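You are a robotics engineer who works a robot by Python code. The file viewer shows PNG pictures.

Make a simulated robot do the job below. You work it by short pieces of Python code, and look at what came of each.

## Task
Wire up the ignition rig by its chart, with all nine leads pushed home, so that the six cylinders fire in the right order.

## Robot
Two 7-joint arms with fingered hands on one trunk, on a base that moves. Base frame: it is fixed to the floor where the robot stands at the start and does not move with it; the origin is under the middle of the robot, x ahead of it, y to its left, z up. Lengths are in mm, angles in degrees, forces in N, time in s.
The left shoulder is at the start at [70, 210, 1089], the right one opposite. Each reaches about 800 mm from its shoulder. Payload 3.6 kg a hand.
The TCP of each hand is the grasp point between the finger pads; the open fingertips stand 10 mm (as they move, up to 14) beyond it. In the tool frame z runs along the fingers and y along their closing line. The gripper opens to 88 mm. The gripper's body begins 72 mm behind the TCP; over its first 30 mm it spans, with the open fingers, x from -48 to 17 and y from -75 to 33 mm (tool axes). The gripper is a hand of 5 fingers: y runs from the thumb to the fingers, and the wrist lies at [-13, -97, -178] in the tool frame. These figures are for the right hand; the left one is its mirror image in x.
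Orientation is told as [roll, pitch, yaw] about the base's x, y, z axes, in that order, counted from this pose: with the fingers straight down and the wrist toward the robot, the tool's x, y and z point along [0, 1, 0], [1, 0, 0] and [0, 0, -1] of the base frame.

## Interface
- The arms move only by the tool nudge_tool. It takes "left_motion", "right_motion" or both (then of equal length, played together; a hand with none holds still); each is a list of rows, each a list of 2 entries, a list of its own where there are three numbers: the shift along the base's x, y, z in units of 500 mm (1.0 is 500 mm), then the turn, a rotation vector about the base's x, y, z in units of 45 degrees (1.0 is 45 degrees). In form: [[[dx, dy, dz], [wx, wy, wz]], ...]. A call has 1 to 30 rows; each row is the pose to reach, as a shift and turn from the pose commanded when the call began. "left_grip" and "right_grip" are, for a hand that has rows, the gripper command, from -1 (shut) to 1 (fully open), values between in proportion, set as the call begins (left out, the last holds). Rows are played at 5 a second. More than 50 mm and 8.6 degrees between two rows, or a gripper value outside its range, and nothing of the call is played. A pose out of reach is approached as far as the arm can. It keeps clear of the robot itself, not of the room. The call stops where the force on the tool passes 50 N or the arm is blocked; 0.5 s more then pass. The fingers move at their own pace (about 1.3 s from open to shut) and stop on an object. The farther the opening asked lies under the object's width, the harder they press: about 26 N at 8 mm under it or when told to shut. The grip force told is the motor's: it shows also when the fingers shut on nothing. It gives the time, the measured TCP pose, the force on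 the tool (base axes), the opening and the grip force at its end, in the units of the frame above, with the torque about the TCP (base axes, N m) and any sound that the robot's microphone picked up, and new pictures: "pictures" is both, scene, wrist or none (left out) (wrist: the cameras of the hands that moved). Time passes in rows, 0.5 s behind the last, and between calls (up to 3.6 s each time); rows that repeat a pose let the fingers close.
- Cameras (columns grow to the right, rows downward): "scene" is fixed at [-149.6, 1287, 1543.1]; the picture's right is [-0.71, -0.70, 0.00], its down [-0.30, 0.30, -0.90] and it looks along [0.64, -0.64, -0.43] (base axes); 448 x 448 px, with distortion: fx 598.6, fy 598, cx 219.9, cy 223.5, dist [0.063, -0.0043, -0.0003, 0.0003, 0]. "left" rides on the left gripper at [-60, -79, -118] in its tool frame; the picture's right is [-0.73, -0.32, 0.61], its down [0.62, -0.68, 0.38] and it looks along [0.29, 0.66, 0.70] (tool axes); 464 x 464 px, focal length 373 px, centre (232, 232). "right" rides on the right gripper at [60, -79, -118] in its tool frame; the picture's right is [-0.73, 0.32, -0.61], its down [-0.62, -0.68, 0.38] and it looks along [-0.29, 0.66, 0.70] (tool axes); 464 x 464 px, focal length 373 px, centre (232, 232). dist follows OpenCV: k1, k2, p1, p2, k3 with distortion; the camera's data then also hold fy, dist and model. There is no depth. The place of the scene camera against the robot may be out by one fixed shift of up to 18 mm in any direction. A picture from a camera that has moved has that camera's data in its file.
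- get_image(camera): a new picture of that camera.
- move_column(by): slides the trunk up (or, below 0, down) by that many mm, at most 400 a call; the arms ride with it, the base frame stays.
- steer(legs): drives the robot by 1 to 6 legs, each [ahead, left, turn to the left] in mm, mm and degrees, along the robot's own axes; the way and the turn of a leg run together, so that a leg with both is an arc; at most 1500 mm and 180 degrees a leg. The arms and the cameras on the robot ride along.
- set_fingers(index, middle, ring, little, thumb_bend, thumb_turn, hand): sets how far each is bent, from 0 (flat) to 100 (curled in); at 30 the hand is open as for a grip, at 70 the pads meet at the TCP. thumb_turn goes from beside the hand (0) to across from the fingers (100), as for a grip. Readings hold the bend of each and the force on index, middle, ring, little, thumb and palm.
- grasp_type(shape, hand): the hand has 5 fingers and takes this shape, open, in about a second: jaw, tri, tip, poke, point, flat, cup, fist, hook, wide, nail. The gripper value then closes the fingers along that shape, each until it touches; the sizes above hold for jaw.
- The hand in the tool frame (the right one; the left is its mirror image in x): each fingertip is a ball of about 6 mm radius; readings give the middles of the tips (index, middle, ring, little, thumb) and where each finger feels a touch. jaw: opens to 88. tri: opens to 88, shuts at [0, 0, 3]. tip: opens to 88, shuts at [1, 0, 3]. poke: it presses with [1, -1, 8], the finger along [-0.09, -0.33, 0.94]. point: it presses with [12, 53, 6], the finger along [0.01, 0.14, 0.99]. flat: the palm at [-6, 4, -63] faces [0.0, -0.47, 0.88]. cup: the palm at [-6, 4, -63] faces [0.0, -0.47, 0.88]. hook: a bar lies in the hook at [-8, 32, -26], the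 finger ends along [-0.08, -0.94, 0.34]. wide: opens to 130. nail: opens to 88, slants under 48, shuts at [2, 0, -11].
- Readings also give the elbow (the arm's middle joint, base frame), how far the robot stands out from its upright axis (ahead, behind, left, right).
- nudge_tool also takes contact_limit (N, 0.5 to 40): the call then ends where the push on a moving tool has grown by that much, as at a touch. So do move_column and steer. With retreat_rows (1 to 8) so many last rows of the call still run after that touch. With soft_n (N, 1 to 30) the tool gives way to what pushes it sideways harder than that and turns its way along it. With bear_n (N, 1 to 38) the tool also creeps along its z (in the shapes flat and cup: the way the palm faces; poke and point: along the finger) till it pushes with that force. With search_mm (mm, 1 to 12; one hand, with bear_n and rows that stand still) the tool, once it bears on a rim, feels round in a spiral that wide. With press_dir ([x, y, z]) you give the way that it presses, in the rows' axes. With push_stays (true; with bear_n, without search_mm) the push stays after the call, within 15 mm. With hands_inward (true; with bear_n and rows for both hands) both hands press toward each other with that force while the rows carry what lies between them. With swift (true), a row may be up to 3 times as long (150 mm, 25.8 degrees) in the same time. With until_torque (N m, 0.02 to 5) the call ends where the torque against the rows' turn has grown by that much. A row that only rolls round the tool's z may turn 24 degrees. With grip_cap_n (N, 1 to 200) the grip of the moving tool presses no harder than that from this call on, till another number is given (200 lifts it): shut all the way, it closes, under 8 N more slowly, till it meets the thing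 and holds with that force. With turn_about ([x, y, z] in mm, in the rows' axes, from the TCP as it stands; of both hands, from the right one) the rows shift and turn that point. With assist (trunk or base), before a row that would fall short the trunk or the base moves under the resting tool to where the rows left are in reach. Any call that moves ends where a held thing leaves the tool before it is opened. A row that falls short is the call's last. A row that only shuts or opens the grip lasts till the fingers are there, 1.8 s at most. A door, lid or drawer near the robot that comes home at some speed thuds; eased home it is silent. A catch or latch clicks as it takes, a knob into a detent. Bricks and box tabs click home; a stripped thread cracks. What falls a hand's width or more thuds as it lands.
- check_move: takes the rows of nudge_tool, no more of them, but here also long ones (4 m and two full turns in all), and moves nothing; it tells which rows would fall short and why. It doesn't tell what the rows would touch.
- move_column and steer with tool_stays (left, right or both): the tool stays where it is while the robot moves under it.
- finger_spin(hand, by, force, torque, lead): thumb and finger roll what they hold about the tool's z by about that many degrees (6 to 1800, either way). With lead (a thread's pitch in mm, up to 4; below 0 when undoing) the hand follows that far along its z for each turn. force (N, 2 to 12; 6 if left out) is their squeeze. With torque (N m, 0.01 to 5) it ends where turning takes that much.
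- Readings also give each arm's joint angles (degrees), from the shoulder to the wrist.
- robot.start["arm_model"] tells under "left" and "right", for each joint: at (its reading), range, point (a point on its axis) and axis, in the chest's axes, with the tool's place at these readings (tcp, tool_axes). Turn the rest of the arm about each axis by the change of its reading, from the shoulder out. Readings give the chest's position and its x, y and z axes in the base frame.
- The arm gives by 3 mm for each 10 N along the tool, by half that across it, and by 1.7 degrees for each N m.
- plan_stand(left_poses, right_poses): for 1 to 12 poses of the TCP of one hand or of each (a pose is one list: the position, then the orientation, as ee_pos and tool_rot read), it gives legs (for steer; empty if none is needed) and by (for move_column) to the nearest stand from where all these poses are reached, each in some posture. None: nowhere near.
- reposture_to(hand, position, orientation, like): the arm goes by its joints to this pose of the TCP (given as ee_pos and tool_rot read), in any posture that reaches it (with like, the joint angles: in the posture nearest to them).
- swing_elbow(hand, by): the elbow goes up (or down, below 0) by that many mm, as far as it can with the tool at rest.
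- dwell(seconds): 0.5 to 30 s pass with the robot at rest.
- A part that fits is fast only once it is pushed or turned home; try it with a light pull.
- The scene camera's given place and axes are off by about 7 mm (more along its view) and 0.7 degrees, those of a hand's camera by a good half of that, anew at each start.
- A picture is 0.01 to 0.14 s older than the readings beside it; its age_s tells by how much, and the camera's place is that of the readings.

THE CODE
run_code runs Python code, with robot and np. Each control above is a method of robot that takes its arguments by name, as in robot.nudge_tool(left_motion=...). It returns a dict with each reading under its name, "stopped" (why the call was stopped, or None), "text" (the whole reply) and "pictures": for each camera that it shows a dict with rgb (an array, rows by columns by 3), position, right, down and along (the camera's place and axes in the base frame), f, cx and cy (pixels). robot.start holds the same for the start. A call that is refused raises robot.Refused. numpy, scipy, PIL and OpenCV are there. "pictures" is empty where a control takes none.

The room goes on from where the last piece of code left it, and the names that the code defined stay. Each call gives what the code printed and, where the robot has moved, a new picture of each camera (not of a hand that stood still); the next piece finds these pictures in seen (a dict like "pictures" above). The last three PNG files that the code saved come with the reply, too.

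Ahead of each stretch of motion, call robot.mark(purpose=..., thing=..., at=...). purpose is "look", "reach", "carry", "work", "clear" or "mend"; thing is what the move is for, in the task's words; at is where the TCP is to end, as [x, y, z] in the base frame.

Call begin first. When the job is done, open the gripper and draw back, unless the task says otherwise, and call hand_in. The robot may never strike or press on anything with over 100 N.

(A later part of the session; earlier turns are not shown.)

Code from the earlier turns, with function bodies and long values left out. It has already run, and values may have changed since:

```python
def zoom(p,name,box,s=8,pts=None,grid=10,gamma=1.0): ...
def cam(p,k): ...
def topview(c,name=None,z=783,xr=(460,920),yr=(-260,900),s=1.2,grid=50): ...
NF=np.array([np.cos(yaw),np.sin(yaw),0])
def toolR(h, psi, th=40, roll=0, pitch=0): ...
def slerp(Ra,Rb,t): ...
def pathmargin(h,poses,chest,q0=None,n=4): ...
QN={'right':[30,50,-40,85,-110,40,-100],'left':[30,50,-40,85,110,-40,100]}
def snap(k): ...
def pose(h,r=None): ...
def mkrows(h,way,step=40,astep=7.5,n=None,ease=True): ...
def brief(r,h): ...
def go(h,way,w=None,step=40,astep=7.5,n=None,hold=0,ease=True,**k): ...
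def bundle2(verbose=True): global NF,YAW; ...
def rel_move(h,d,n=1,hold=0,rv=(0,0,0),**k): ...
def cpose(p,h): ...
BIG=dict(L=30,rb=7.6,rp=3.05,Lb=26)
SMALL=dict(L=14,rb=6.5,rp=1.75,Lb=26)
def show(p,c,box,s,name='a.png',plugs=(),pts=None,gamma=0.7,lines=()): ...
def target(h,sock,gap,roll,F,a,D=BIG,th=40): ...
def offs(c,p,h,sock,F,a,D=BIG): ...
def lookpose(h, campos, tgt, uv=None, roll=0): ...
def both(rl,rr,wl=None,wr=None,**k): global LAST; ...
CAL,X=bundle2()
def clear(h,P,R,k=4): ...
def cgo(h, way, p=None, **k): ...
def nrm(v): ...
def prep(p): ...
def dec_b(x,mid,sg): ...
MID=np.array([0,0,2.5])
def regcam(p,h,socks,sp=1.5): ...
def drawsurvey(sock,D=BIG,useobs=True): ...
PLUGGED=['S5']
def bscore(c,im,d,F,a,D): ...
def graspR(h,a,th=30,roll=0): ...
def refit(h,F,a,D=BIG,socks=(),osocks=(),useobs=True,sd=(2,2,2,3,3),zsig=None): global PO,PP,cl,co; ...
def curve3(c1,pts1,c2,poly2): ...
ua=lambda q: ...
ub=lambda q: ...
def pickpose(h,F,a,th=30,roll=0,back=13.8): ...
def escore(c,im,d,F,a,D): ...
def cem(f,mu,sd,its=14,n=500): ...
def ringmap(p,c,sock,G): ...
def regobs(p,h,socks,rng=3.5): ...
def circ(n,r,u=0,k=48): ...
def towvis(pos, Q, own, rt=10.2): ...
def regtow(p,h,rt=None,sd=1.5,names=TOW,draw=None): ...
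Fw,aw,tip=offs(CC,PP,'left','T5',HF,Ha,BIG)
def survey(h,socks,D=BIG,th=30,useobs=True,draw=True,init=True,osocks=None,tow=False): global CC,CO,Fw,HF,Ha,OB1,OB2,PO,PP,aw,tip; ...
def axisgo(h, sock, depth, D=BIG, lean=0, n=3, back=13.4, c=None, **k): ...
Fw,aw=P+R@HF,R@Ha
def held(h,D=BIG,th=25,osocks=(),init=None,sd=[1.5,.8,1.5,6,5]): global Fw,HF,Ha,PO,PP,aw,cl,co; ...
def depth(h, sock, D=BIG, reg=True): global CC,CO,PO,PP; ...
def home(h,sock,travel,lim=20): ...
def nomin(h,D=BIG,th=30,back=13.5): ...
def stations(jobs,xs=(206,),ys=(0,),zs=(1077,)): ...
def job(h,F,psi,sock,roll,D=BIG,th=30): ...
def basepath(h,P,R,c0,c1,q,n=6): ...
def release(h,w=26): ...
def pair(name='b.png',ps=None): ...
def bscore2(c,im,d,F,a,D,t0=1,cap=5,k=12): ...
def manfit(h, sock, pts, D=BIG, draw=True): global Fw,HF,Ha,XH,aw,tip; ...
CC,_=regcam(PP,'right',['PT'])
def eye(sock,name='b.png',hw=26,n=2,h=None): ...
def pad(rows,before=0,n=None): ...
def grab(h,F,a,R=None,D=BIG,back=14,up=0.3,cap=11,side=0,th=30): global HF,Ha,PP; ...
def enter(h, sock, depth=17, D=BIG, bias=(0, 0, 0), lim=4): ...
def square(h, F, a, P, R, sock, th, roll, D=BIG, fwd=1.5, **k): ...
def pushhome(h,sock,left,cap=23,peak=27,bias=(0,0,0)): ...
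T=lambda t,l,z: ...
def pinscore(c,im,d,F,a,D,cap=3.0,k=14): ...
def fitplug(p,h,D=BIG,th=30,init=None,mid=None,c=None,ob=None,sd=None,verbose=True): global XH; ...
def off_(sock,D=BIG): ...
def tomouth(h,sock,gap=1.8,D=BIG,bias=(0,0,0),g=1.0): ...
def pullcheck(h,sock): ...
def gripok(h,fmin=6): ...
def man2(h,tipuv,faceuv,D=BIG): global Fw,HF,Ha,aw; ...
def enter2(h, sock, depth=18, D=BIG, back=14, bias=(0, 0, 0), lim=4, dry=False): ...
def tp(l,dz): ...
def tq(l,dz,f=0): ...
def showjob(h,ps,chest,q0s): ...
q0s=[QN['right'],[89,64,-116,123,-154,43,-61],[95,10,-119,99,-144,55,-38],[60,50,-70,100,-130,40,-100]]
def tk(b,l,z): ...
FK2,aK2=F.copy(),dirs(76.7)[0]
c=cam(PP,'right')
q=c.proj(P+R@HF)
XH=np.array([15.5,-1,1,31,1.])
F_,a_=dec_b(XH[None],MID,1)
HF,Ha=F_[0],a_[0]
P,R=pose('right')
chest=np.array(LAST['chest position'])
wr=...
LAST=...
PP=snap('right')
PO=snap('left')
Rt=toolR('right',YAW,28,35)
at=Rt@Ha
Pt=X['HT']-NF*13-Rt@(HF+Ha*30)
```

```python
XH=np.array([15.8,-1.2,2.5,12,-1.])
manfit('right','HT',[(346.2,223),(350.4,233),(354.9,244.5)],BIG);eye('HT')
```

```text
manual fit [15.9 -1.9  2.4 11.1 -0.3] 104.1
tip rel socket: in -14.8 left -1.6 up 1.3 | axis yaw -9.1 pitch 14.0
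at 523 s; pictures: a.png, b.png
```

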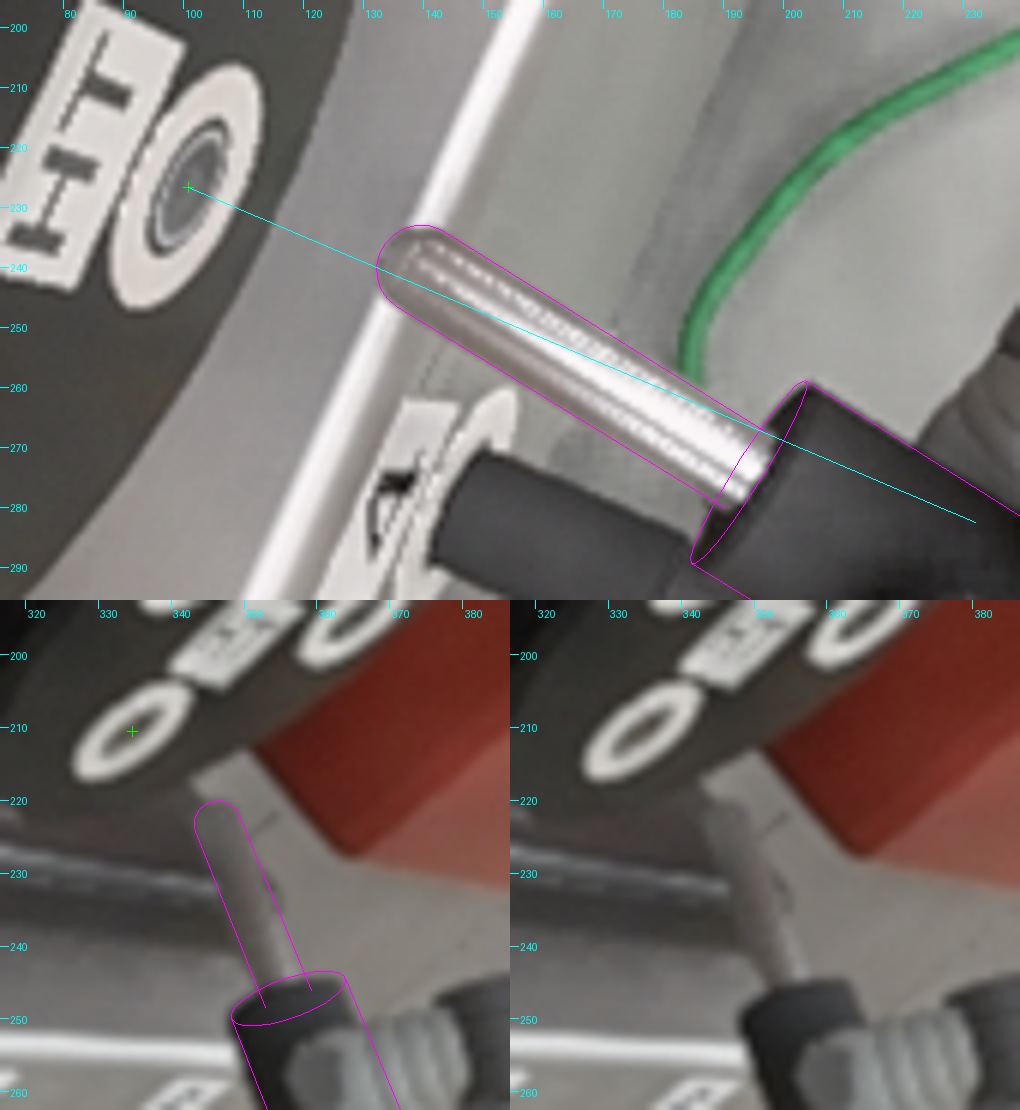

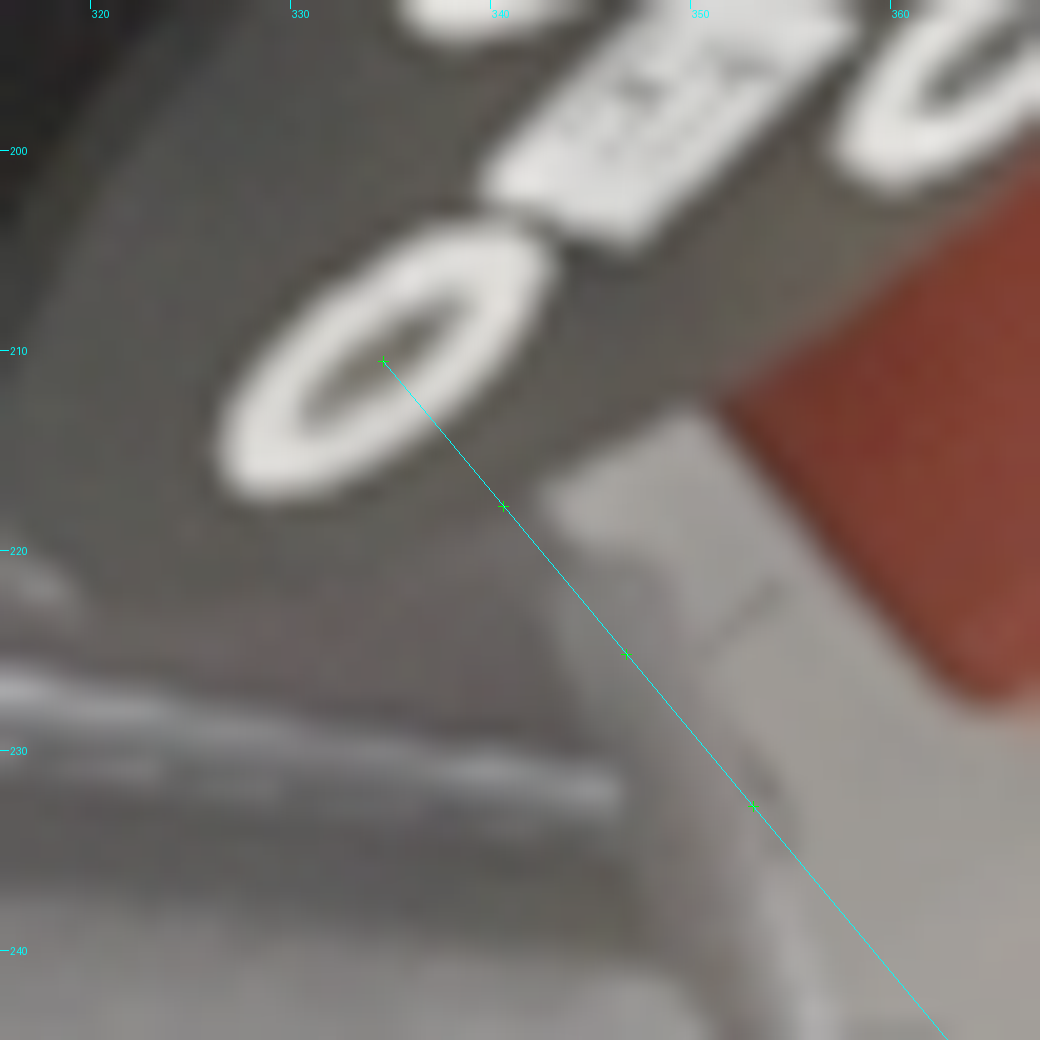

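```python
def survey2(h,socks,D=BIG,osocks=None,tow=False,sd=[.6,.5,.8,2.5,2]):
    # like survey, but starts from the last accepted fit and stays near it
    global PP,CC,PO,CO,Fw,aw,tip,HF,Ha,XH
    ho='right' if h=='left' else 'left';sock=socks[0];PP=snap(h);PO=snap(ho)
    CC=regtow(PP,h,rt=10.45,sd=2) if tow else regcam(PP,h,[s for s in socks if s not in PLUGGED])[0]
    CO=regobs(PO,ho,osocks or socks)[0]
    c0=cam(PP,h);P,R=cpose(PP,h);T=CC.R@c0.R.T;P=CC.pos+T@(P-c0.pos);R=T@R;sg=1 if h=='right' else -1;I=prep(PP);x0=XH.copy();s0=np.array(sd)
    def f(x,fine):
        F,a=dec_b(x,MID,sg);F=P+F@R.T;a=a@R.T
        return escore(CC,I[fine],0.9 if fine else 1.5,F,a,D)+.5*bscore2(CC,I[fine],0.9 if fine else 1.5,F,a,D,8,4,8)-.5*(((x-x0)/(s0*.5))**2).sum(1)
    XH,s=cem(f,x0,s0);F,a=dec_b(XH[None],MID,sg);HF,Ha=F[0],a[0];print('kept fit',XH.round(1),round(s,1))
    Fw,aw,tip=offs(CC,PP,h,sock,HF,Ha,D);drawsurvey(sock,D)
robot.mark(purpose='work',thing='push the black plug into the coil HT socket',at=(X['HT']-NF*14).round().tolist())
tomouth('right','HT',2.0)
survey2('right',['HT','MI','PL'],BIG,osocks=['HT','MI','PL']);eye('HT')
```

```text
stop: None | t 524.1 pos [816.5, 79.2, 943.3] rot [27.9, 35.0, -92.1] F [0.5, -0.1, -0.6] T [-0.01, -0.02, -0.01] w 9.2 gf 11.2
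  J [117.2, 39.0, -118.1, 96.6, -92.1, 69.9, -14.4] tips [-0.1, 10.2, 2.9] [-0.4, -11.3, 2.4] ff [10.7, 0.0, 0.1, 0.0, 10.6, 0.1]
  > right_touch: [[-0.4, 7.3, 3.6], -, -, -, [0.1, -7.6, 2.6]]
  > right joints allow a turn about the tool's z of: [360.0, -80.0]
right HT [-3.8  0.1] 1.83; MI [-4.1 -0.4] 2.54; PL [-4.7  0.2] 2.50; cam shift [-1.6 -0.5  0.6] [-0.    0.02 -0.05] res 0.5
left joint shift [ 1.6 -1.2] {'HT': np.float64(1.77), 'MI': np.float64(2.26), 'PL': np.float64(2.08)}
kept fit [16.3 -1.9  2.1 12.4 -0.7] 100.6
tip rel socket: in -0.8 left 0.9 up 0.2 | axis yaw -8.1 pitch 13.2
at 524 s; pictures: scene, right, a.png, b.png
```

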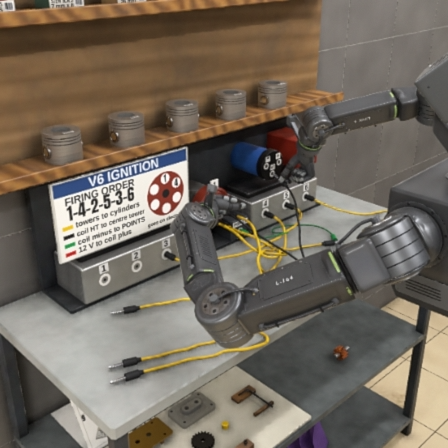

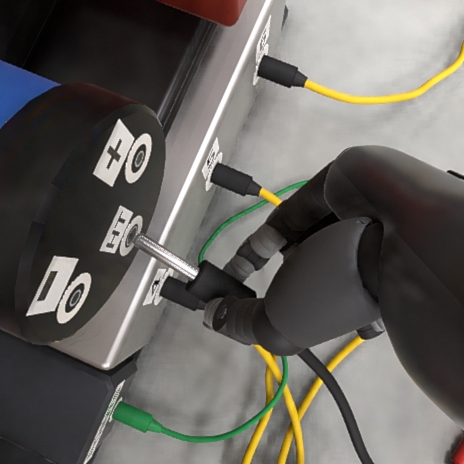

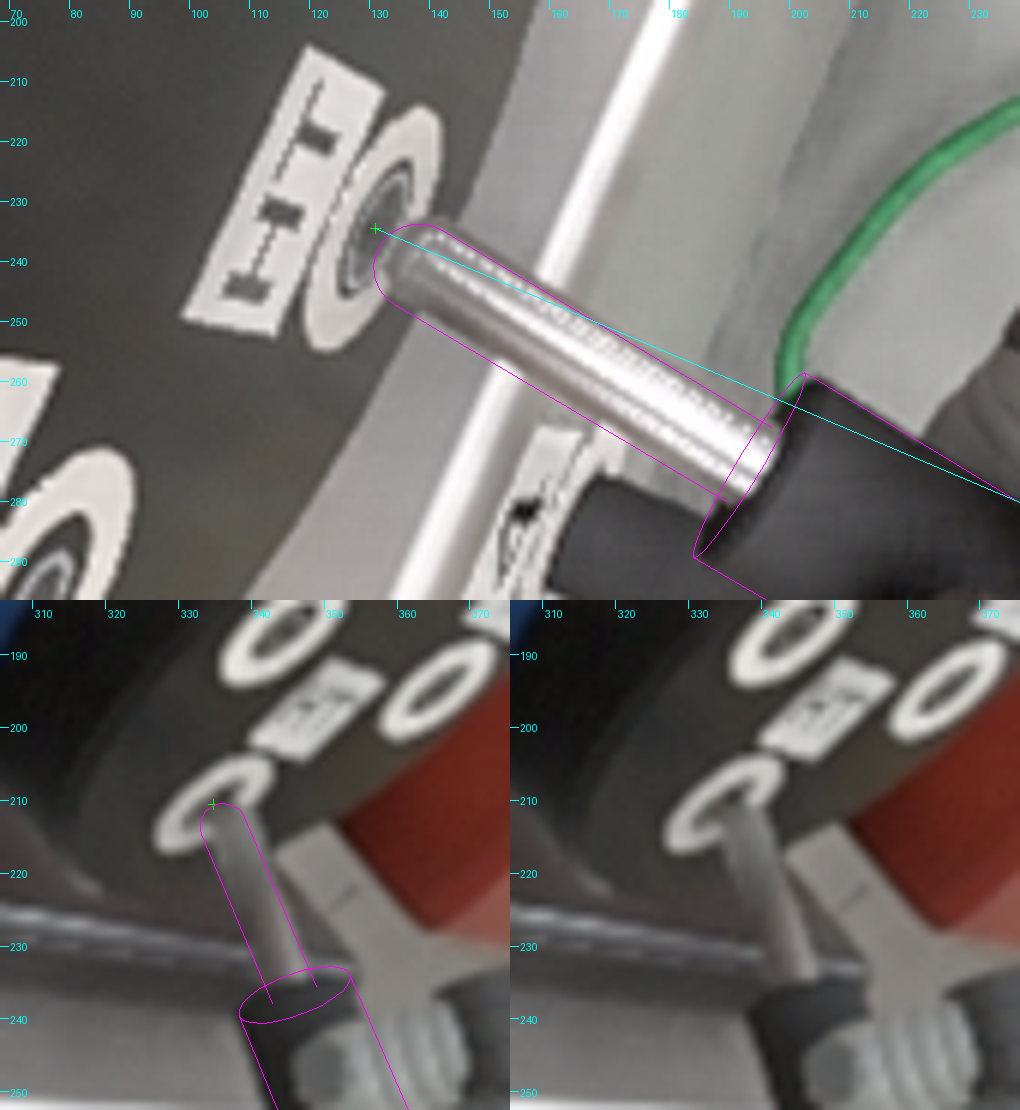

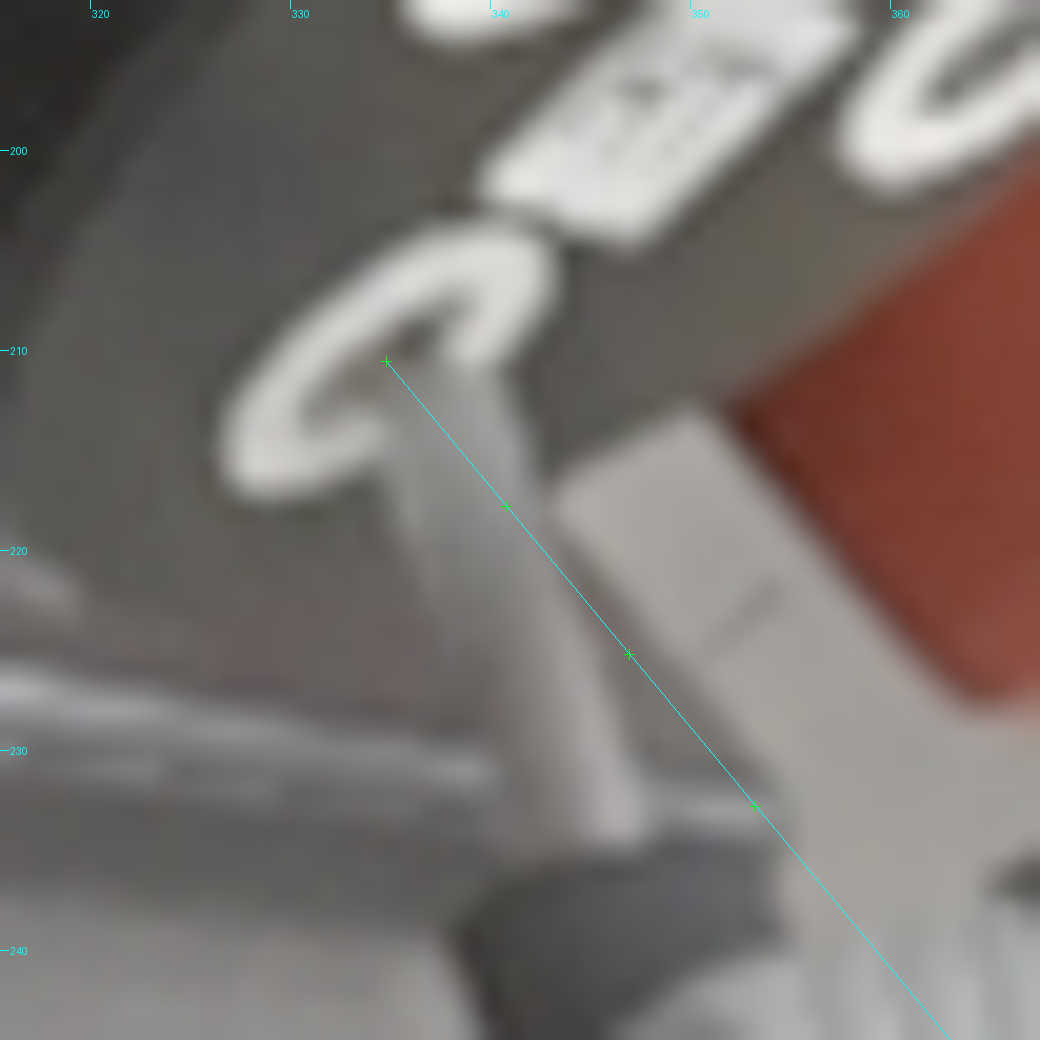

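```python
manfit('right','HT',[(337.7,214),(340.6,222.5),(343.7,231)],BIG,draw=False)
if off_('HT')<2.6:
    enter2('right','HT',19,back=16,lim=7)
    F,a,P,R=depth('right','HT',BIG,d0=15,sd=4)
```

```text
manual fit [15.9 -1.7  2.7 10.  -0.6] 101.8
tip rel socket: in -1.5 left 0.0 up 1.0 | axis yaw -9.4 pitch 15.1
stop: stopped in row 9 (right hand): the force on the tool changed by as much as was asked; the commanded pose now lies on the row's line, as far along as the tool got | t 527.0 pos [831.6, 71.9, 953.8] rot [27.9, 35.0, -92.1] F [0.8, 0.1, 0.5] T [-0.02, 0.02, 0.02] w 9.4 gf 11.2
  J [118.0, 38.0, -118.6, 92.1, -89.7, 69.8, -18.5] tips [-0.1, 10.2, 2.9] [-0.4, -11.3, 2.4] ff [10.2, 0.0, 0.0, 0.0, 10.6, 0.0]
  > right_touch: [[-0.6, 7.0, 3.8], -, -, -, [0.7, -7.9, 2.0]]
  > right joints allow a turn about the tool's z of: [360.0, -220.0]
  > stopped in row 9 (right hand): the force on the tool changed by as much as was asked; the commanded pose now lies on the row's line, as far along as the tool got
left joint shift [ 1.4 -1.2] {'HT': np.float64(1.7)}
right HT [-2.6  1.9] 1.34; cam shift [-0.7 -1.1 -0.2] [-0.02  0.01 -0.  ] res 0.1
depth 16.1 yaw -0.4 pitch 3.0
body centre in tool [ 1.5 -1.9  5.7] axis [ 0.91 -0.02  0.42]
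at 527 s; pictures: scene, right, a.png
```

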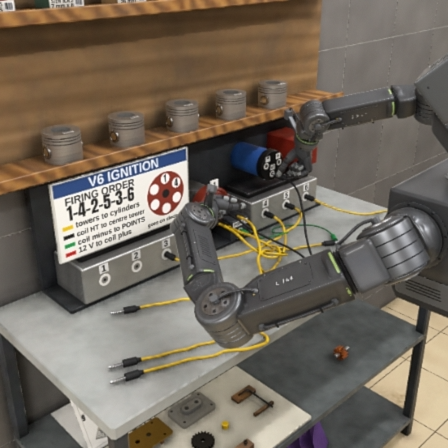

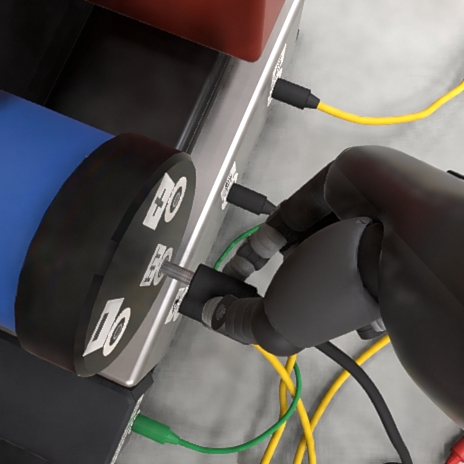

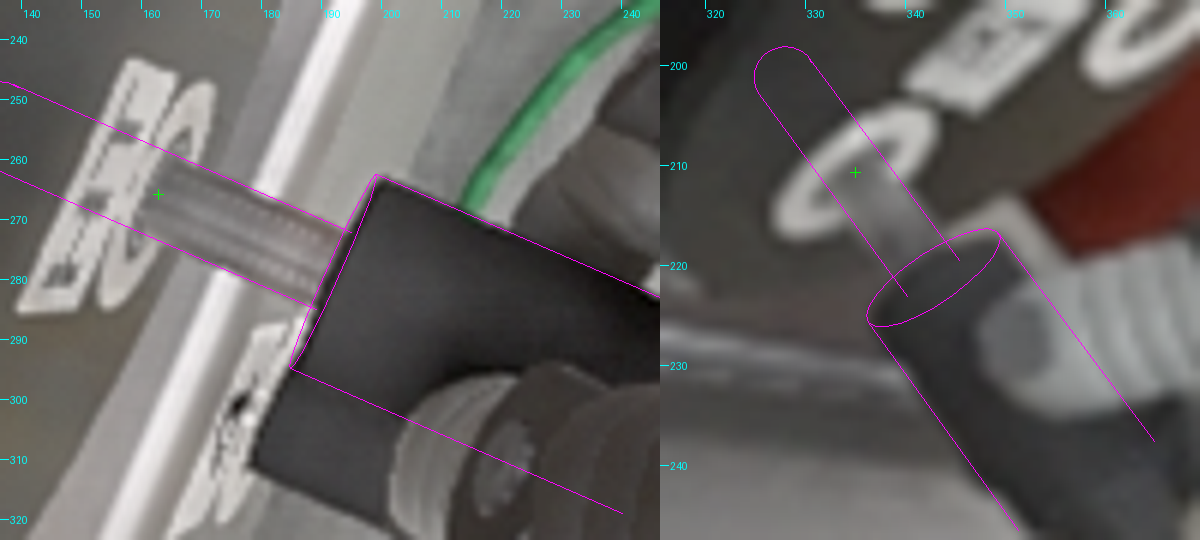

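```python
square('right',F,a,P,R,'HT',33,35,fwd=3,contact_limit=9)
ok=pushhome('right','HT',12.5,cap=23);print(ok)
```

```text
square: shift [ 2.8 -0.3  1.5] turn [-0.1 -4.1 -3.3] [(10, 'pip1', 'coil'), (20, 'th2', 'coil'), (23, 'pip2', 'coil')]
stop: None | t 527.9 pos [832.5, 72.3, 955.5] rot [32.9, 35.1, -92.5] F [-3.9, 1.0, -1.8] T [-0.01, 0.04, 0.02] w 9.4 gf 10.9
  J [118.7, 38.3, -119.6, 95.4, -94.5, 68.3, -10.7] tips [0.5, 11.2, 2.2] [-0.4, -11.3, 2.4] ff [11.2, 0.0, 0.0, 0.1, 10.2, 0.0]
  > right_touch: [[-0.2, 7.4, 3.3], -, -, -, [-0.3, -6.9, 2.0]]
  > right joints allow a turn about the tool's z of: [360.0, -80.0]
stop: None | t 529.9 pos [847.8, 70.6, 956.4] rot [32.6, 35.0, -92.6] F [-15.9, -1.5, -1.7] T [-0.03, 0.12, -0.04] w 7.9 gf 22.7
  J [116.8, 36.1, -118.9, 89.6, -93.3, 68.0, -14.0] tips [0.5, 11.2, 2.2] [-1.7, -10.7, 2.0] ff [22.8, 0.0, 0.0, 0.0, 21.2, 0.0]
  > right_touch: [[0.0, 7.7, 3.3], -, -, -, [-2.2, -6.9, 1.8]]
  > right joints allow a turn about the tool's z of: [360.0, -80.0]
  > heard: snap
True
at 530 s; pictures: scene, right, a.png
```

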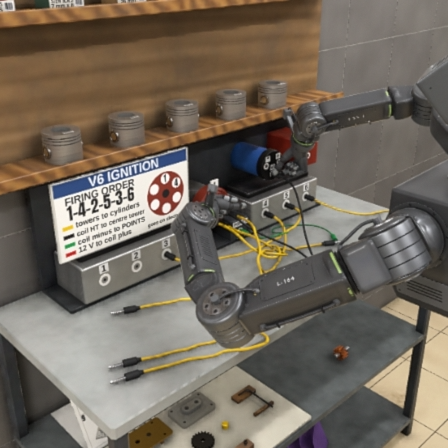

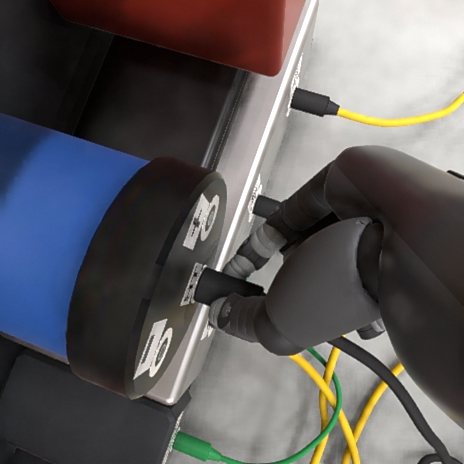

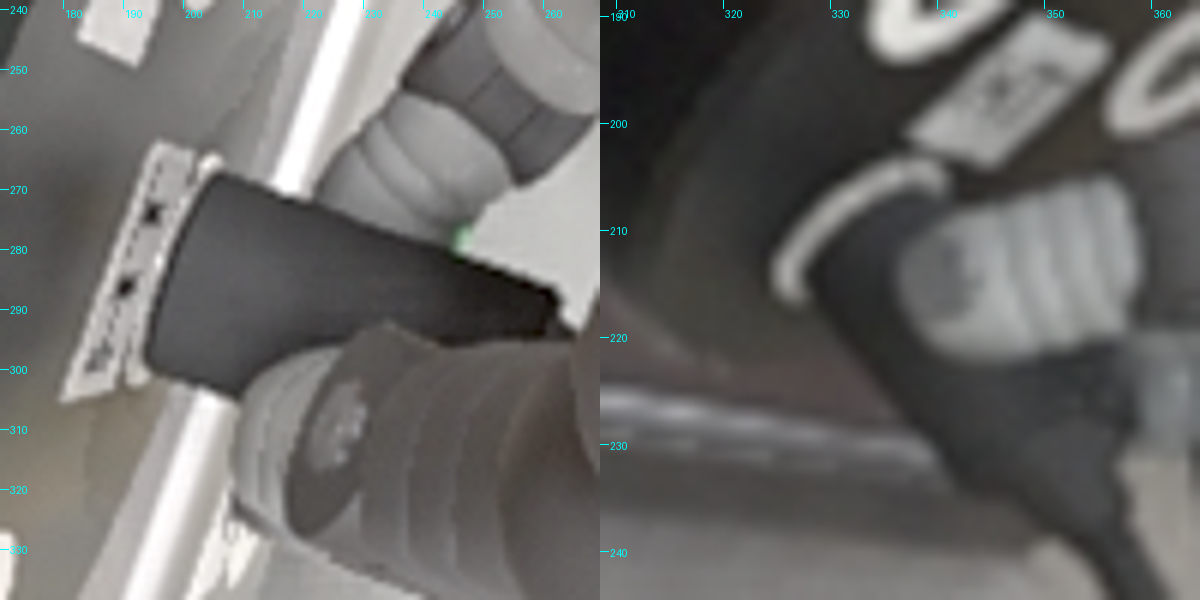

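```python
pullcheck('right','HT')
PLUGGED.append('HT')
def clr(h,sock,D,extra,rolls,th=32):
    global PLUGGED
    keep=PLUGGED;PLUGGED=keep+extra
    for roll in rolls:
        Pt,Rt=target(h,sock,-D['L']-2,roll,*nomin(h,D,th),D,th);print(h,sock,extra,roll,clear(h,Pt,Rt,3))
    PLUGGED=keep
clr('right','T6',BIG,[],(15,25));clr('right','T6',BIG,['T4'],(0,15,25))
clr('left','T4',BIG,[],(15,25,35));clr('left','T4',BIG,['T6'],(15,25))
clr('right','MI',SMALL,[],(10,25,40));clr('right','MI',SMALL,['PL'],(0,10,25,40,55))
clr('left','PL',SMALL,[],(10,25,40));clr('left','PL',SMALL,['MI'],(0,10,25,40,55))
clr('right','T1',BIG,['T4','T6'],(0,10,25))
```

```text
pull 4.3 N False [844.0, 71.5, 954.5] []
right T6 [] 15 [(11, 'pip1', 'tow'), (13, 'pip2', 'plugTC'), (16, 'pip3', 'plugTC')]
right T6 [] 25 [(7, 'pip2', 'plugTC'), (11, 'pip1', 'tow'), (11, 'pip3', 'plugTC')]
right T6 ['T4'] 0 [(11, 'pip1', 'tow'), (22, 'pip2', 'plugTC'), (24, 'pip2', 'plugT4')]
right T6 ['T4'] 15 [(11, 'pip1', 'tow'), (13, 'pip2', 'plugTC'), (16, 'pip3', 'plugTC')]
right T6 ['T4'] 25 [(7, 'pip2', 'plugTC'), (11, 'pip1', 'tow'), (11, 'pip3', 'plugTC')]
left T4 [] 15 [(11, 'pip1', 'tow'), (13, 'pip2', 'plugTC'), (16, 'pip3', 'plugTC')]
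left T4 [] 25 [(7, 'pip2', 'plugTC'), (11, 'pip1', 'tow'), (11, 'pip3', 'plugTC')]
left T4 [] 35 [(1, 'pip2', 'plugTC'), (6, 'pip3', 'plugTC'), (9, 'pip1', 'plugTC')]
left T4 ['T6'] 15 [(11, 'pip1', 'tow'), (13, 'pip2', 'plugTC'), (16, 'pip3', 'plugTC')]
left T4 ['T6'] 25 [(7, 'pip2', 'plugTC'), (11, 'pip1', 'tow'), (11, 'pip3', 'plugTC')]
right MI [] 10 [(10, 'pip1', 'coil'), (24, 'pip2', 'coil'), (26, 'pip2', 'plugHT')]
right MI [] 25 [(10, 'pip1', 'coil'), (17, 'pip2', 'plugHT'), (20, 'pip3', 'plugHT')]
right MI [] 40 [(8, 'pip2', 'plugHT'), (10, 'pip1', 'coil'), (12, 'pip3', 'plugHT')]
right MI ['PL'] 0 [(10, 'pip1', 'coil'), (12, 'pip2', 'plugPL'), (19, 'pip1', 'plugPL')]
right MI ['PL'] 10 [(7, 'pip2', 'plugPL'), (10, 'pip1', 'coil'), (11, 'pip1', 'plugPL')]
right MI ['PL'] 25 [(1, 'pip1', 'plugPL'), (1, 'pip2', 'plugPL'), (6, 'k3', 'plugPL')]
right MI ['PL'] 40 [(-6, 'k3', 'plugPL'), (-4, 'pip1', 'plugPL'), (2, 'pip2', 'plugPL')]
right MI ['PL'] 55 [(-8, 'k1', 'plugPL'), (-8, 'k3', 'plugPL'), (-1, 'pip2', 'plugHT')]
left PL [] 10 [(11, 'pip1', 'coil'), (24, 'pip2', 'coil'), (26, 'pip2', 'plugHT')]
left PL [] 25 [(11, 'pip1', 'coil'), (17, 'pip2', 'plugHT'), (20, 'pip3', 'plugHT')]
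left PL [] 40 [(8, 'pip2', 'plugHT'), (11, 'pip1', 'coil'), (12, 'pip3', 'plugHT')]
left PL ['MI'] 0 [(11, 'pip1', 'coil'), (12, 'pip2', 'plugMI'), (18, 'pip1', 'plugMI')]
left PL ['MI'] 10 [(7, 'pip2', 'plugMI'), (11, 'pip1', 'coil'), (11, 'pip1', 'plugMI')]
left PL ['MI'] 25 [(1, 'pip1', 'plugMI'), (1, 'pip2', 'plugMI'), (6, 'k3', 'plugMI')]
left PL ['MI'] 40 [(-6, 'k3', 'plugMI'), (-4, 'pip1', 'plugMI'), (2, 'k1', 'plugMI')]
left PL ['MI'] 55 [(-8, 'k1', 'plugMI'), (-8, 'k3', 'plugMI'), (-1, 'pip2', 'plugHT')]
right T1 ['T4', 'T6'] 0 [(21, 'pip1', 'tow'), (22, 'pip2', 'plugT4'), (24, 'pip3', 'plugT4')]
right T1 ['T4', 'T6'] 10 [(16, 'pip2', 'plugT4'), (19, 'pip1', 'tow'), (19, 'pip3', 'plugT4')]
right T1 ['T4', 'T6'] 25 [(7, 'pip2', 'plugT4'), (11, 'pip3', 'plugT4'), (14, 'pip4', 'plugT4')]
at 531 s; pictures: scene, right
```

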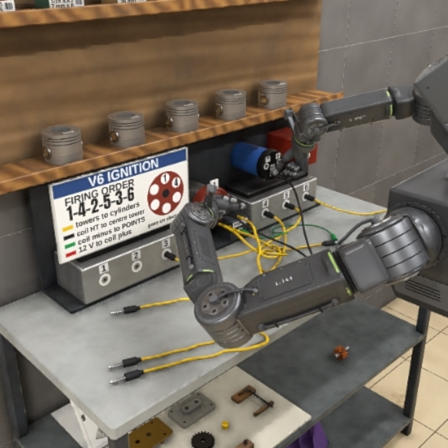

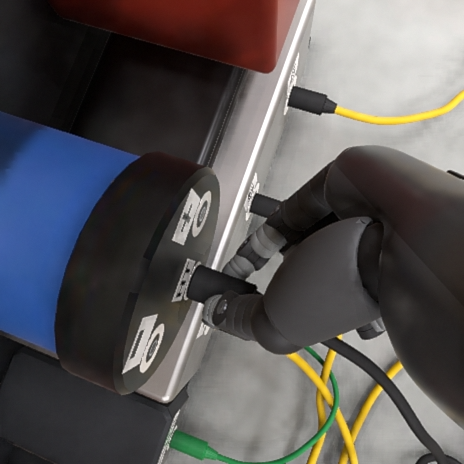

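```python
q0l=[QN['left'],[61,22,-75,92,54,-48,57],[100,30,-115,95,100,-70,15]]
def best(h,ps,chest,q0s):
    o=[pathmargin(h,ps,np.array(chest,float),q0=q0,n=3) for q0 in q0s];o=max(o,key=lambda o:min(m for m,q in o));return [round(m) for m,q in o]
import io,contextlib
with contextlib.redirect_stdout(io.StringIO()):
    JB={'T4':job('left',(675,42,788.2),-120,'T4',20),'V12':job('left',(600,115,786.9),-115,'V12',30,SMALL),'PL':job('left',(565,137,786.9),-115,'PL',25,SMALL)}
for z in (1075,1160):
  for y in (-250,-170,-100,-30,50):
    print(y,z,{k:best(*j,[206,y,z],q0l) for k,j in JB.items()})
```

```text
-250 1075 {'T4': [34, 8, 13], 'V12': [24, 7, 8], 'PL': [15, 8, 5]}
-170 1075 {'T4': [42, 5, 9], 'V12': [33, 4, 9], 'PL': [30, 5, 6]}
-100 1075 {'T4': [29, 4, 7], 'V12': [24, 0, 6], 'PL': [20, 6, 7]}
-30 1075 {'T4': [30, 3, 6], 'V12': [19, 0, 6], 'PL': [14, 5, 7]}
50 1075 {'T4': [30, 4, 5], 'V12': [17, 3, 0], 'PL': [10, 3, 5]}
-250 1160 {'T4': [36, 15, 18], 'V12': [23, 6, 8], 'PL': [23, 6, 8]}
-170 1160 {'T4': [46, 9, 14], 'V12': [36, 0, 4], 'PL': [24, 5, 7]}
-100 1160 {'T4': [33, 5, 10], 'V12': [34, -1, 1], 'PL': [31, 5, 6]}
-30 1160 {'T4': [36, 4, 7], 'V12': [29, -1, 1], 'PL': [24, 0, 5]}
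50 1160 {'T4': [45, 2, 5], 'V12': [27, -1, 3], 'PL': [21, -1, 3]}
at 531 s; pictures: none, as the robot has not moved
```

```python
for x in (206,150):
 for z in (1160,1240):
  for y in (-330,-250):
    print(x,y,z,{k:best(*j,[x,y,z],q0l) for k,j in JB.items()})
with contextlib.redirect_stdout(io.StringIO()):
    J2={'V12r45':job('left',(600,115,786.9),-115,'V12',45,SMALL),'V12r60':job('left',(600,115,786.9),-115,'V12',60,SMALL),'PLr35':job('left',(565,137,786.9),-115,'PL',35,SMALL)}
print({k:best(*j,[206,-250,1160],q0l) for k,j in J2.items()})
clr('left','V12',SMALL,[],(30,45,60));clr('left','V12',SMALL,['PL'],(30,45,60))
print('MI with small roll')
for roll in (5,12):
  Pt,Rt=target('right','MI',12,roll,*nomin('right',SMALL),SMALL,30)
  for z in (1075,1160,1240):
    print(roll,z,[(y,best('right',[(Pt-NF*40,Rt),(Pt,Rt),(Pt+NF*30,Rt)],[206,y,z],q0s)) for y in (250,400,550,640)])
```

```text
206 -330 1160 {'T4': [24, 19, 23], 'V12': [11, 6, 9], 'PL': [8, 6, 11]}
206 -250 1160 {'T4': [36, 15, 18], 'V12': [23, 6, 8], 'PL': [23, 6, 8]}
206 -330 1240 {'T4': [20, 27, 9], 'V12': [18, 6, 10], 'PL': [10, 7, 14]}
206 -250 1240 {'T4': [34, 20, 23], 'V12': [24, 4, 6], 'PL': [25, 6, 10]}
150 -330 1160 {'T4': [9, 19, -1], 'V12': [15, 8, 12], 'PL': [17, 8, 13]}
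150 -250 1160 {'T4': [28, 17, 21], 'V12': [21, 8, 10], 'PL': [20, 8, 11]}
150 -330 1240 {'T4': [-1, -1, -1], 'V12': [10, 7, 13], 'PL': [10, 11, 17]}
150 -250 1240 {'T4': [18, 20, -1], 'V12': [27, 6, 11], 'PL': [27, 7, 13]}
{'V12r45': [16, 10, 14], 'V12r60': [16, 18, 21], 'PLr35': [8, 8, 12]}
left V12 [] 30 [(11, 'pip1', 'v12'), (21, 'th2', 'v12'), (24, 'pip2', 'v12')]
left V12 [] 45 [(11, 'pip1', 'v12'), (22, 'th2', 'v12'), (24, 'pip2', 'v12')]
left V12 [] 60 [(11, 'pip1', 'v12'), (21, 'th2', 'v12'), (24, 'pip2', 'v12')]
left V12 ['PL'] 30 [(11, 'pip1', 'v12'), (21, 'th2', 'v12'), (24, 'pip2', 'v12')]
left V12 ['PL'] 45 [(11, 'pip1', 'v12'), (22, 'th2', 'v12'), (24, 'pip2', 'v12')]
left V12 ['PL'] 60 [(11, 'pip1', 'v12'), (21, 'th2', 'v12'), (24, 'pip2', 'v12')]
MI with small roll
5 1075 [(250, [2, 1, 1]), (400, [0, 1, 2]), (550, [0, 2, 4]), (640, [3, 7, 10])]
5 1160 [(250, [4, 3, 3]), (400, [1, 3, 4]), (550, [2, 6, 9]), (640, [10, 13, 16])]
5 1240 [(250, [4, 4, 4]), (400, [3, 5, 7]), (550, [8, 11, 14]), (640, [18, 20, 23])]
12 1075 [(250, [4, 3, 3]), (400, [1, 2, 3]), (550, [0, 3, 6]), (640, [4, 8, 10])]
12 1160 [(250, [6, 6, 5]), (400, [3, 5, 6]), (550, [5, 8, 11]), (640, [12, 14, 17])]
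12 1240 [(250, [7, 7, 7]), (400, [5, 8, 10]), (550, [12, 14, 17]), (640, [21, 22, 25])]
at 531 s; pictures: none, as the robot has not moved
```

```python
q0r=[QN['right'],[60,50,-70,100,-130,40,-100],[100,50,-120,100,-100,30,-150]]
for z in (1075,1170):
  for y in (-50,25,100,175):
    out=[]
    for psi in (120,135):
        with contextlib.redirect_stdout(io.StringIO()): j=job('right',(700,15,786.9),psi,'MI',32,SMALL)
        out.append(best(*j,[206,y,z],q0r))
    print(y,z,out)
for roll in (5,12):
  Pt,Rt=target('left','PL',12,roll,*nomin('left',SMALL),SMALL,30)
  for z in (1170,1240):
    print(roll,z,[(y,best('left',[(Pt-NF*40,Rt),(Pt,Rt),(Pt+NF*30,Rt)],[180,y,z],q0l)) for y in (-170,-250,-330,-400)])
```

```text
-50 1075 [[41, 0, -1], [8, 0, -1]]
25 1075 [[33, 5, 4], [0, 5, 4]]
100 1075 [[14, 8, 8], [-1, 8, 8]]
175 1075 [[-1, 9, 9], [-1, 9, 9]]
-50 1170 [[36, 1, -1], [-1, 1, -1]]
25 1170 [[28, 9, 8], [-1, 9, 8]]
100 1170 [[2, 11, 11], [-1, 12, 11]]
175 1170 [[-1, 12, 13], [-1, 12, 13]]
5 1170 [(-170, [0, 0, 1]), (-250, [0, 0, 2]), (-330, [0, 3, 5]), (-400, [6, 7, 9])]
5 1240 [(-170, [0, 0, 0]), (-250, [0, 0, 2]), (-330, [3, 4, 6]), (-400, [10, 10, 12])]
12 1170 [(-170, [0, 2, 3]), (-250, [1, 3, 5]), (-330, [4, 6, 8]), (-400, [9, 10, 12])]
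12 1240 [(-170, [0, 1, 3]), (-250, [2, 3, 6]), (-330, [8, 8, 10]), (-400, [15, 13, 15])]
at 531 s; pictures: none, as the robot has not moved
```

```python
P,R=pose('right')
robot.mark(purpose='clear',thing='black plug in HT',at=[745,60,985])
release('right',22)
P,R=pose('right')
Pq,Rq=lookpose('left',np.array([735,450,1065.]),X['MI']-NF*10,roll=5);print(Pq)
wr=[(P-R[:,2]*30-NF*8,R),(np.array([745,62,990.]),toolR('right',35,30,20))]
rr=mkrows('right',wr,step=26,astep=7.5);rl=mkrows('left',[(Pq+[0,160,0],Rq)],step=26)
both(rl,rr,wr=25)
PP1=snap('right')
robot.mark(purpose='reach',thing='free plug of the green lead',at=[715,-10,830])
LAST=robot.steer(legs=[[0,-160,0]]);print(LAST['stopped'],LAST['robot x, y, heading']);brief(LAST,'right');brief(LAST,'left')
PP=snap('right');PO=snap('left');pair('b.png',(PP1,PO))
ps=snap('scene');zoom(ps,'c.png',(230,170,400,300),7,gamma=.8)
a1=topview(cam(PO,'left'),'a.png',z=787,xr=(590,830),yr=(-120,200),s=4,grid=20)
```

```text
[777.66999813 326.6597685  982.90938816]
stop: None | t 535.4 pos [777.3, 485.9, 983.1] rot [-79.6, 1.6, -17.2] F [0.0, 0.4, -0.3] T [-0.01, 0.0, 0.04] w 28.3 gf 0.1
  J [49.1, 51.2, -33.1, 74.5, 133.3, -66.7, 13.9] tips [-1.2, 20.0, 2.8] [0.2, -20.8, 1.3] ff [0.1, 0.0, 0.0, 0.0, 0.1, 0.1]
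  > left joints allow a turn about the tool's z of: [40.0, -60.0]
  > right joints allow a turn about the tool's z of: [70.0, -80.0]
stop: None | t 535.4 pos [745.5, 63.2, 989.3] rot [30.3, 20.1, -55.2] F [0.1, 1.2, 0.2] T [-0.01, 0.0, -0.01] w 26.8 gf 0.1
  J [127.2, 53.7, -117.6, 115.9, -98.3, 70.2, -47.0] tips [0.9, 18.1, 3.0] [-0.8, -18.5, 2.2] ff [0.0, 0.0, 0.0, 0.1, 0.0, 0.0]
  > left joints allow a turn about the tool's z of: [40.0, -60.0]
  > right joints allow a turn about the tool's z of: [70.0, -80.0]
None [209.5, 91.6, 0.5]
stop: None | t 537.2 pos [746.0, -100.2, 989.8] rot [30.3, 20.2, -55.4] F [0.1, 0.0, 0.3] T [-0.01, -0.01, 0.02] w 26.8 gf 0.0
  J [127.3, 53.8, -117.6, 116.1, -98.3, 70.2, -46.9] tips [0.9, 18.1, 3.0] [-0.8, -18.5, 2.2] ff [0.0, 0.1, 0.0, 0.0, 0.0, 0.0]
stop: None | t 537.2 pos [779.3, 324.0, 985.3] rot [-79.5, 1.7, -17.5] F [-0.1, -0.5, 0.6] T [0.02, -0.04, 0.01] w 28.3 gf 0.1
  J [49.1, 51.2, -33.1, 74.7, 133.3, -66.5, 13.9] tips [-1.2, 20.0, 2.8] [0.2, -20.8, 1.3] ff [0.0, 0.0, 0.0, 0.0, 0.1, 0.0]
at 537 s; pictures: scene, right, left, b.png, c.png, a.png
```

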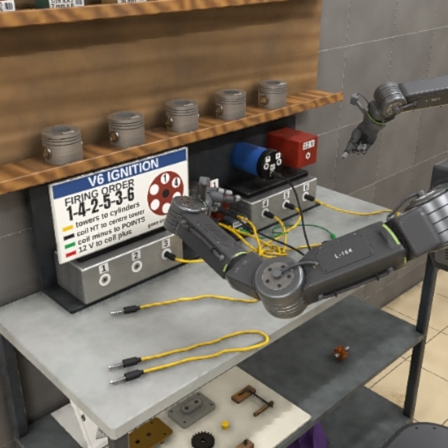

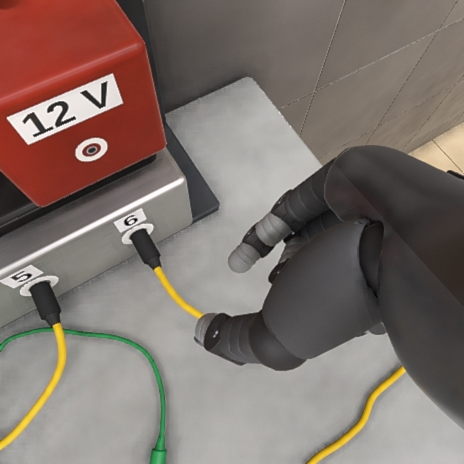

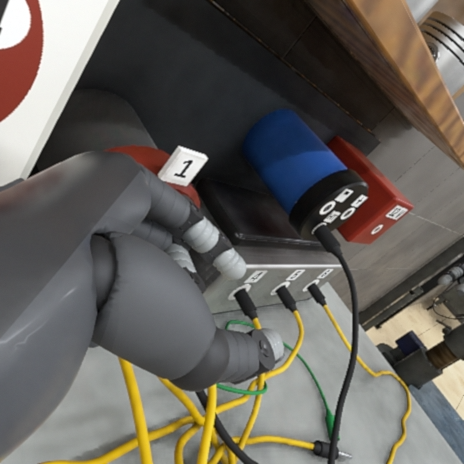

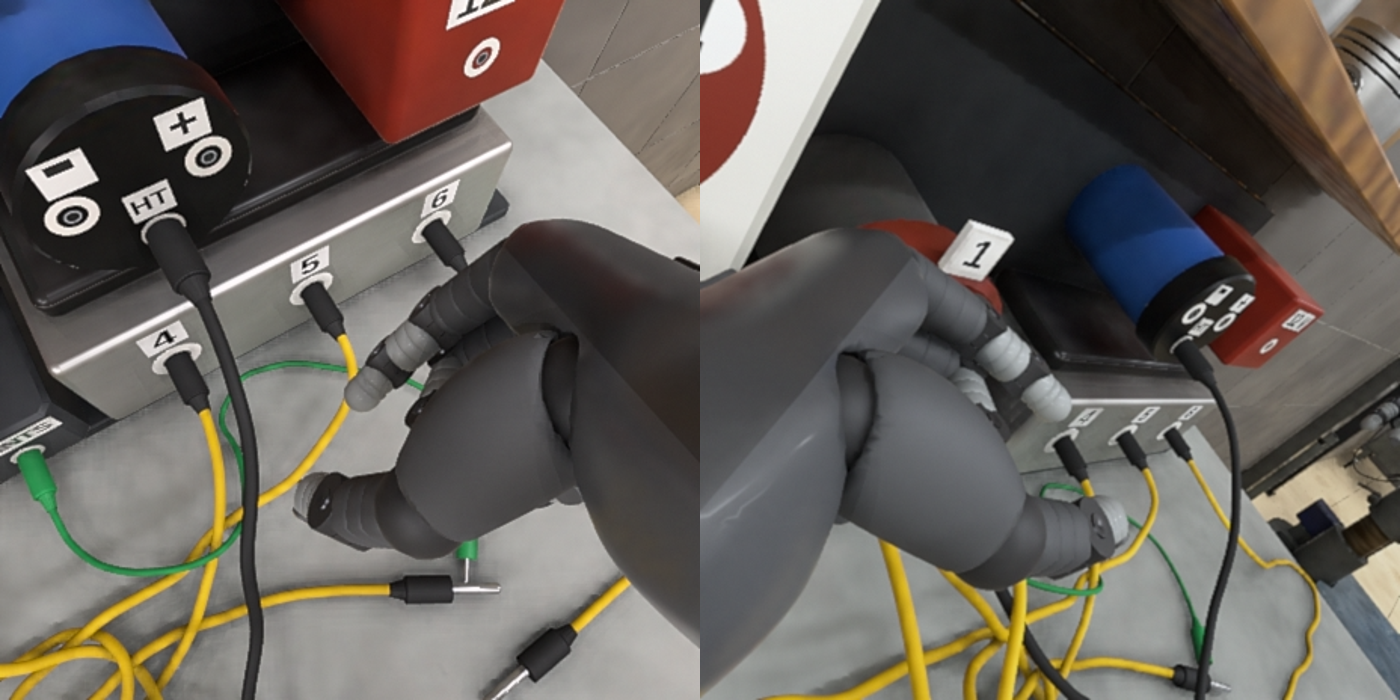

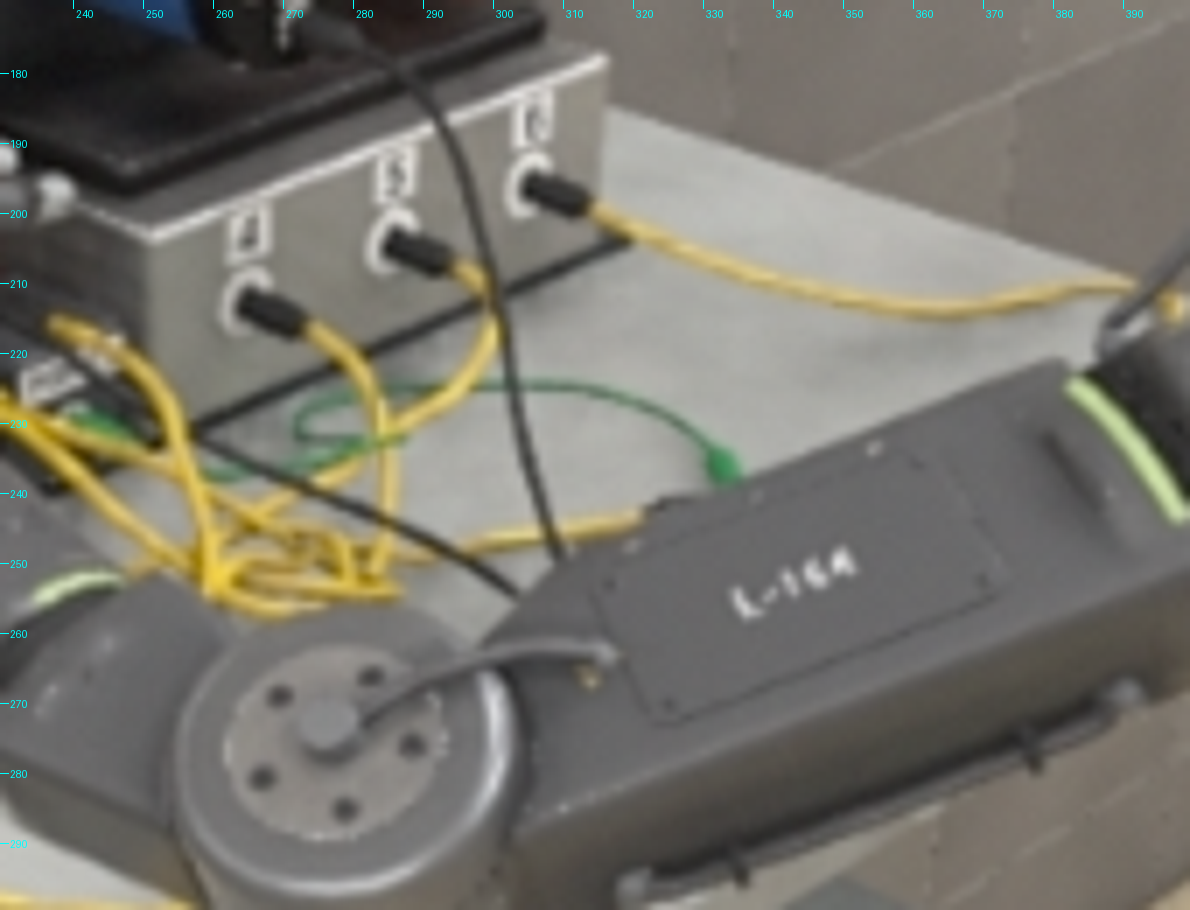

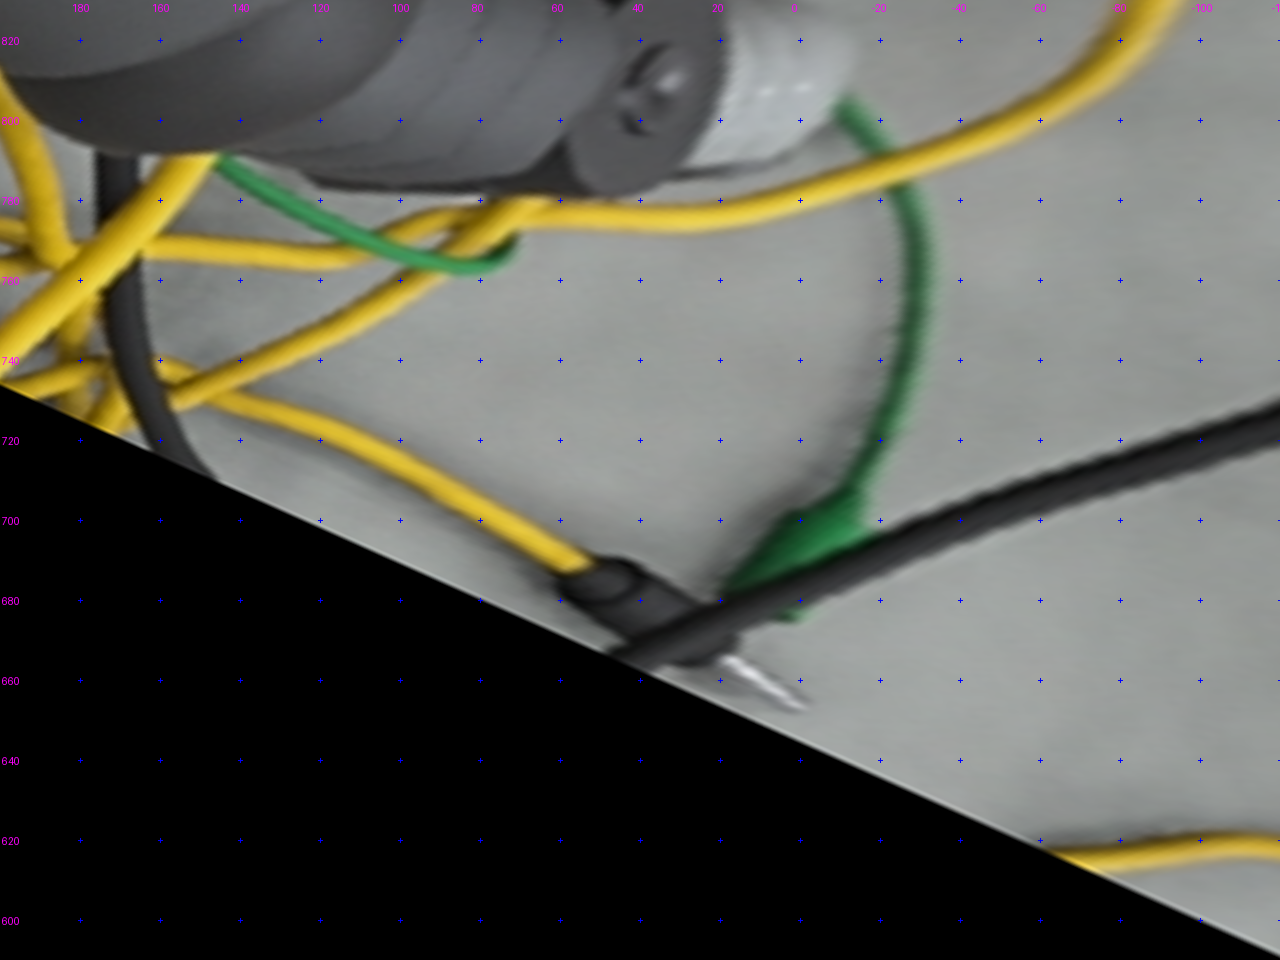

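```python
c1=cam(PP1,'right')
_=topview(c1,'a.png',z=787,xr=(600,860),yr=(-80,240),s=4,grid=20)
_=topview(cam(PP,'right'),'b.png',z=787,xr=(600,860),yr=(-240,80),s=3,grid=20)
```

```text
at 537 s; pictures: a.png, b.png
```

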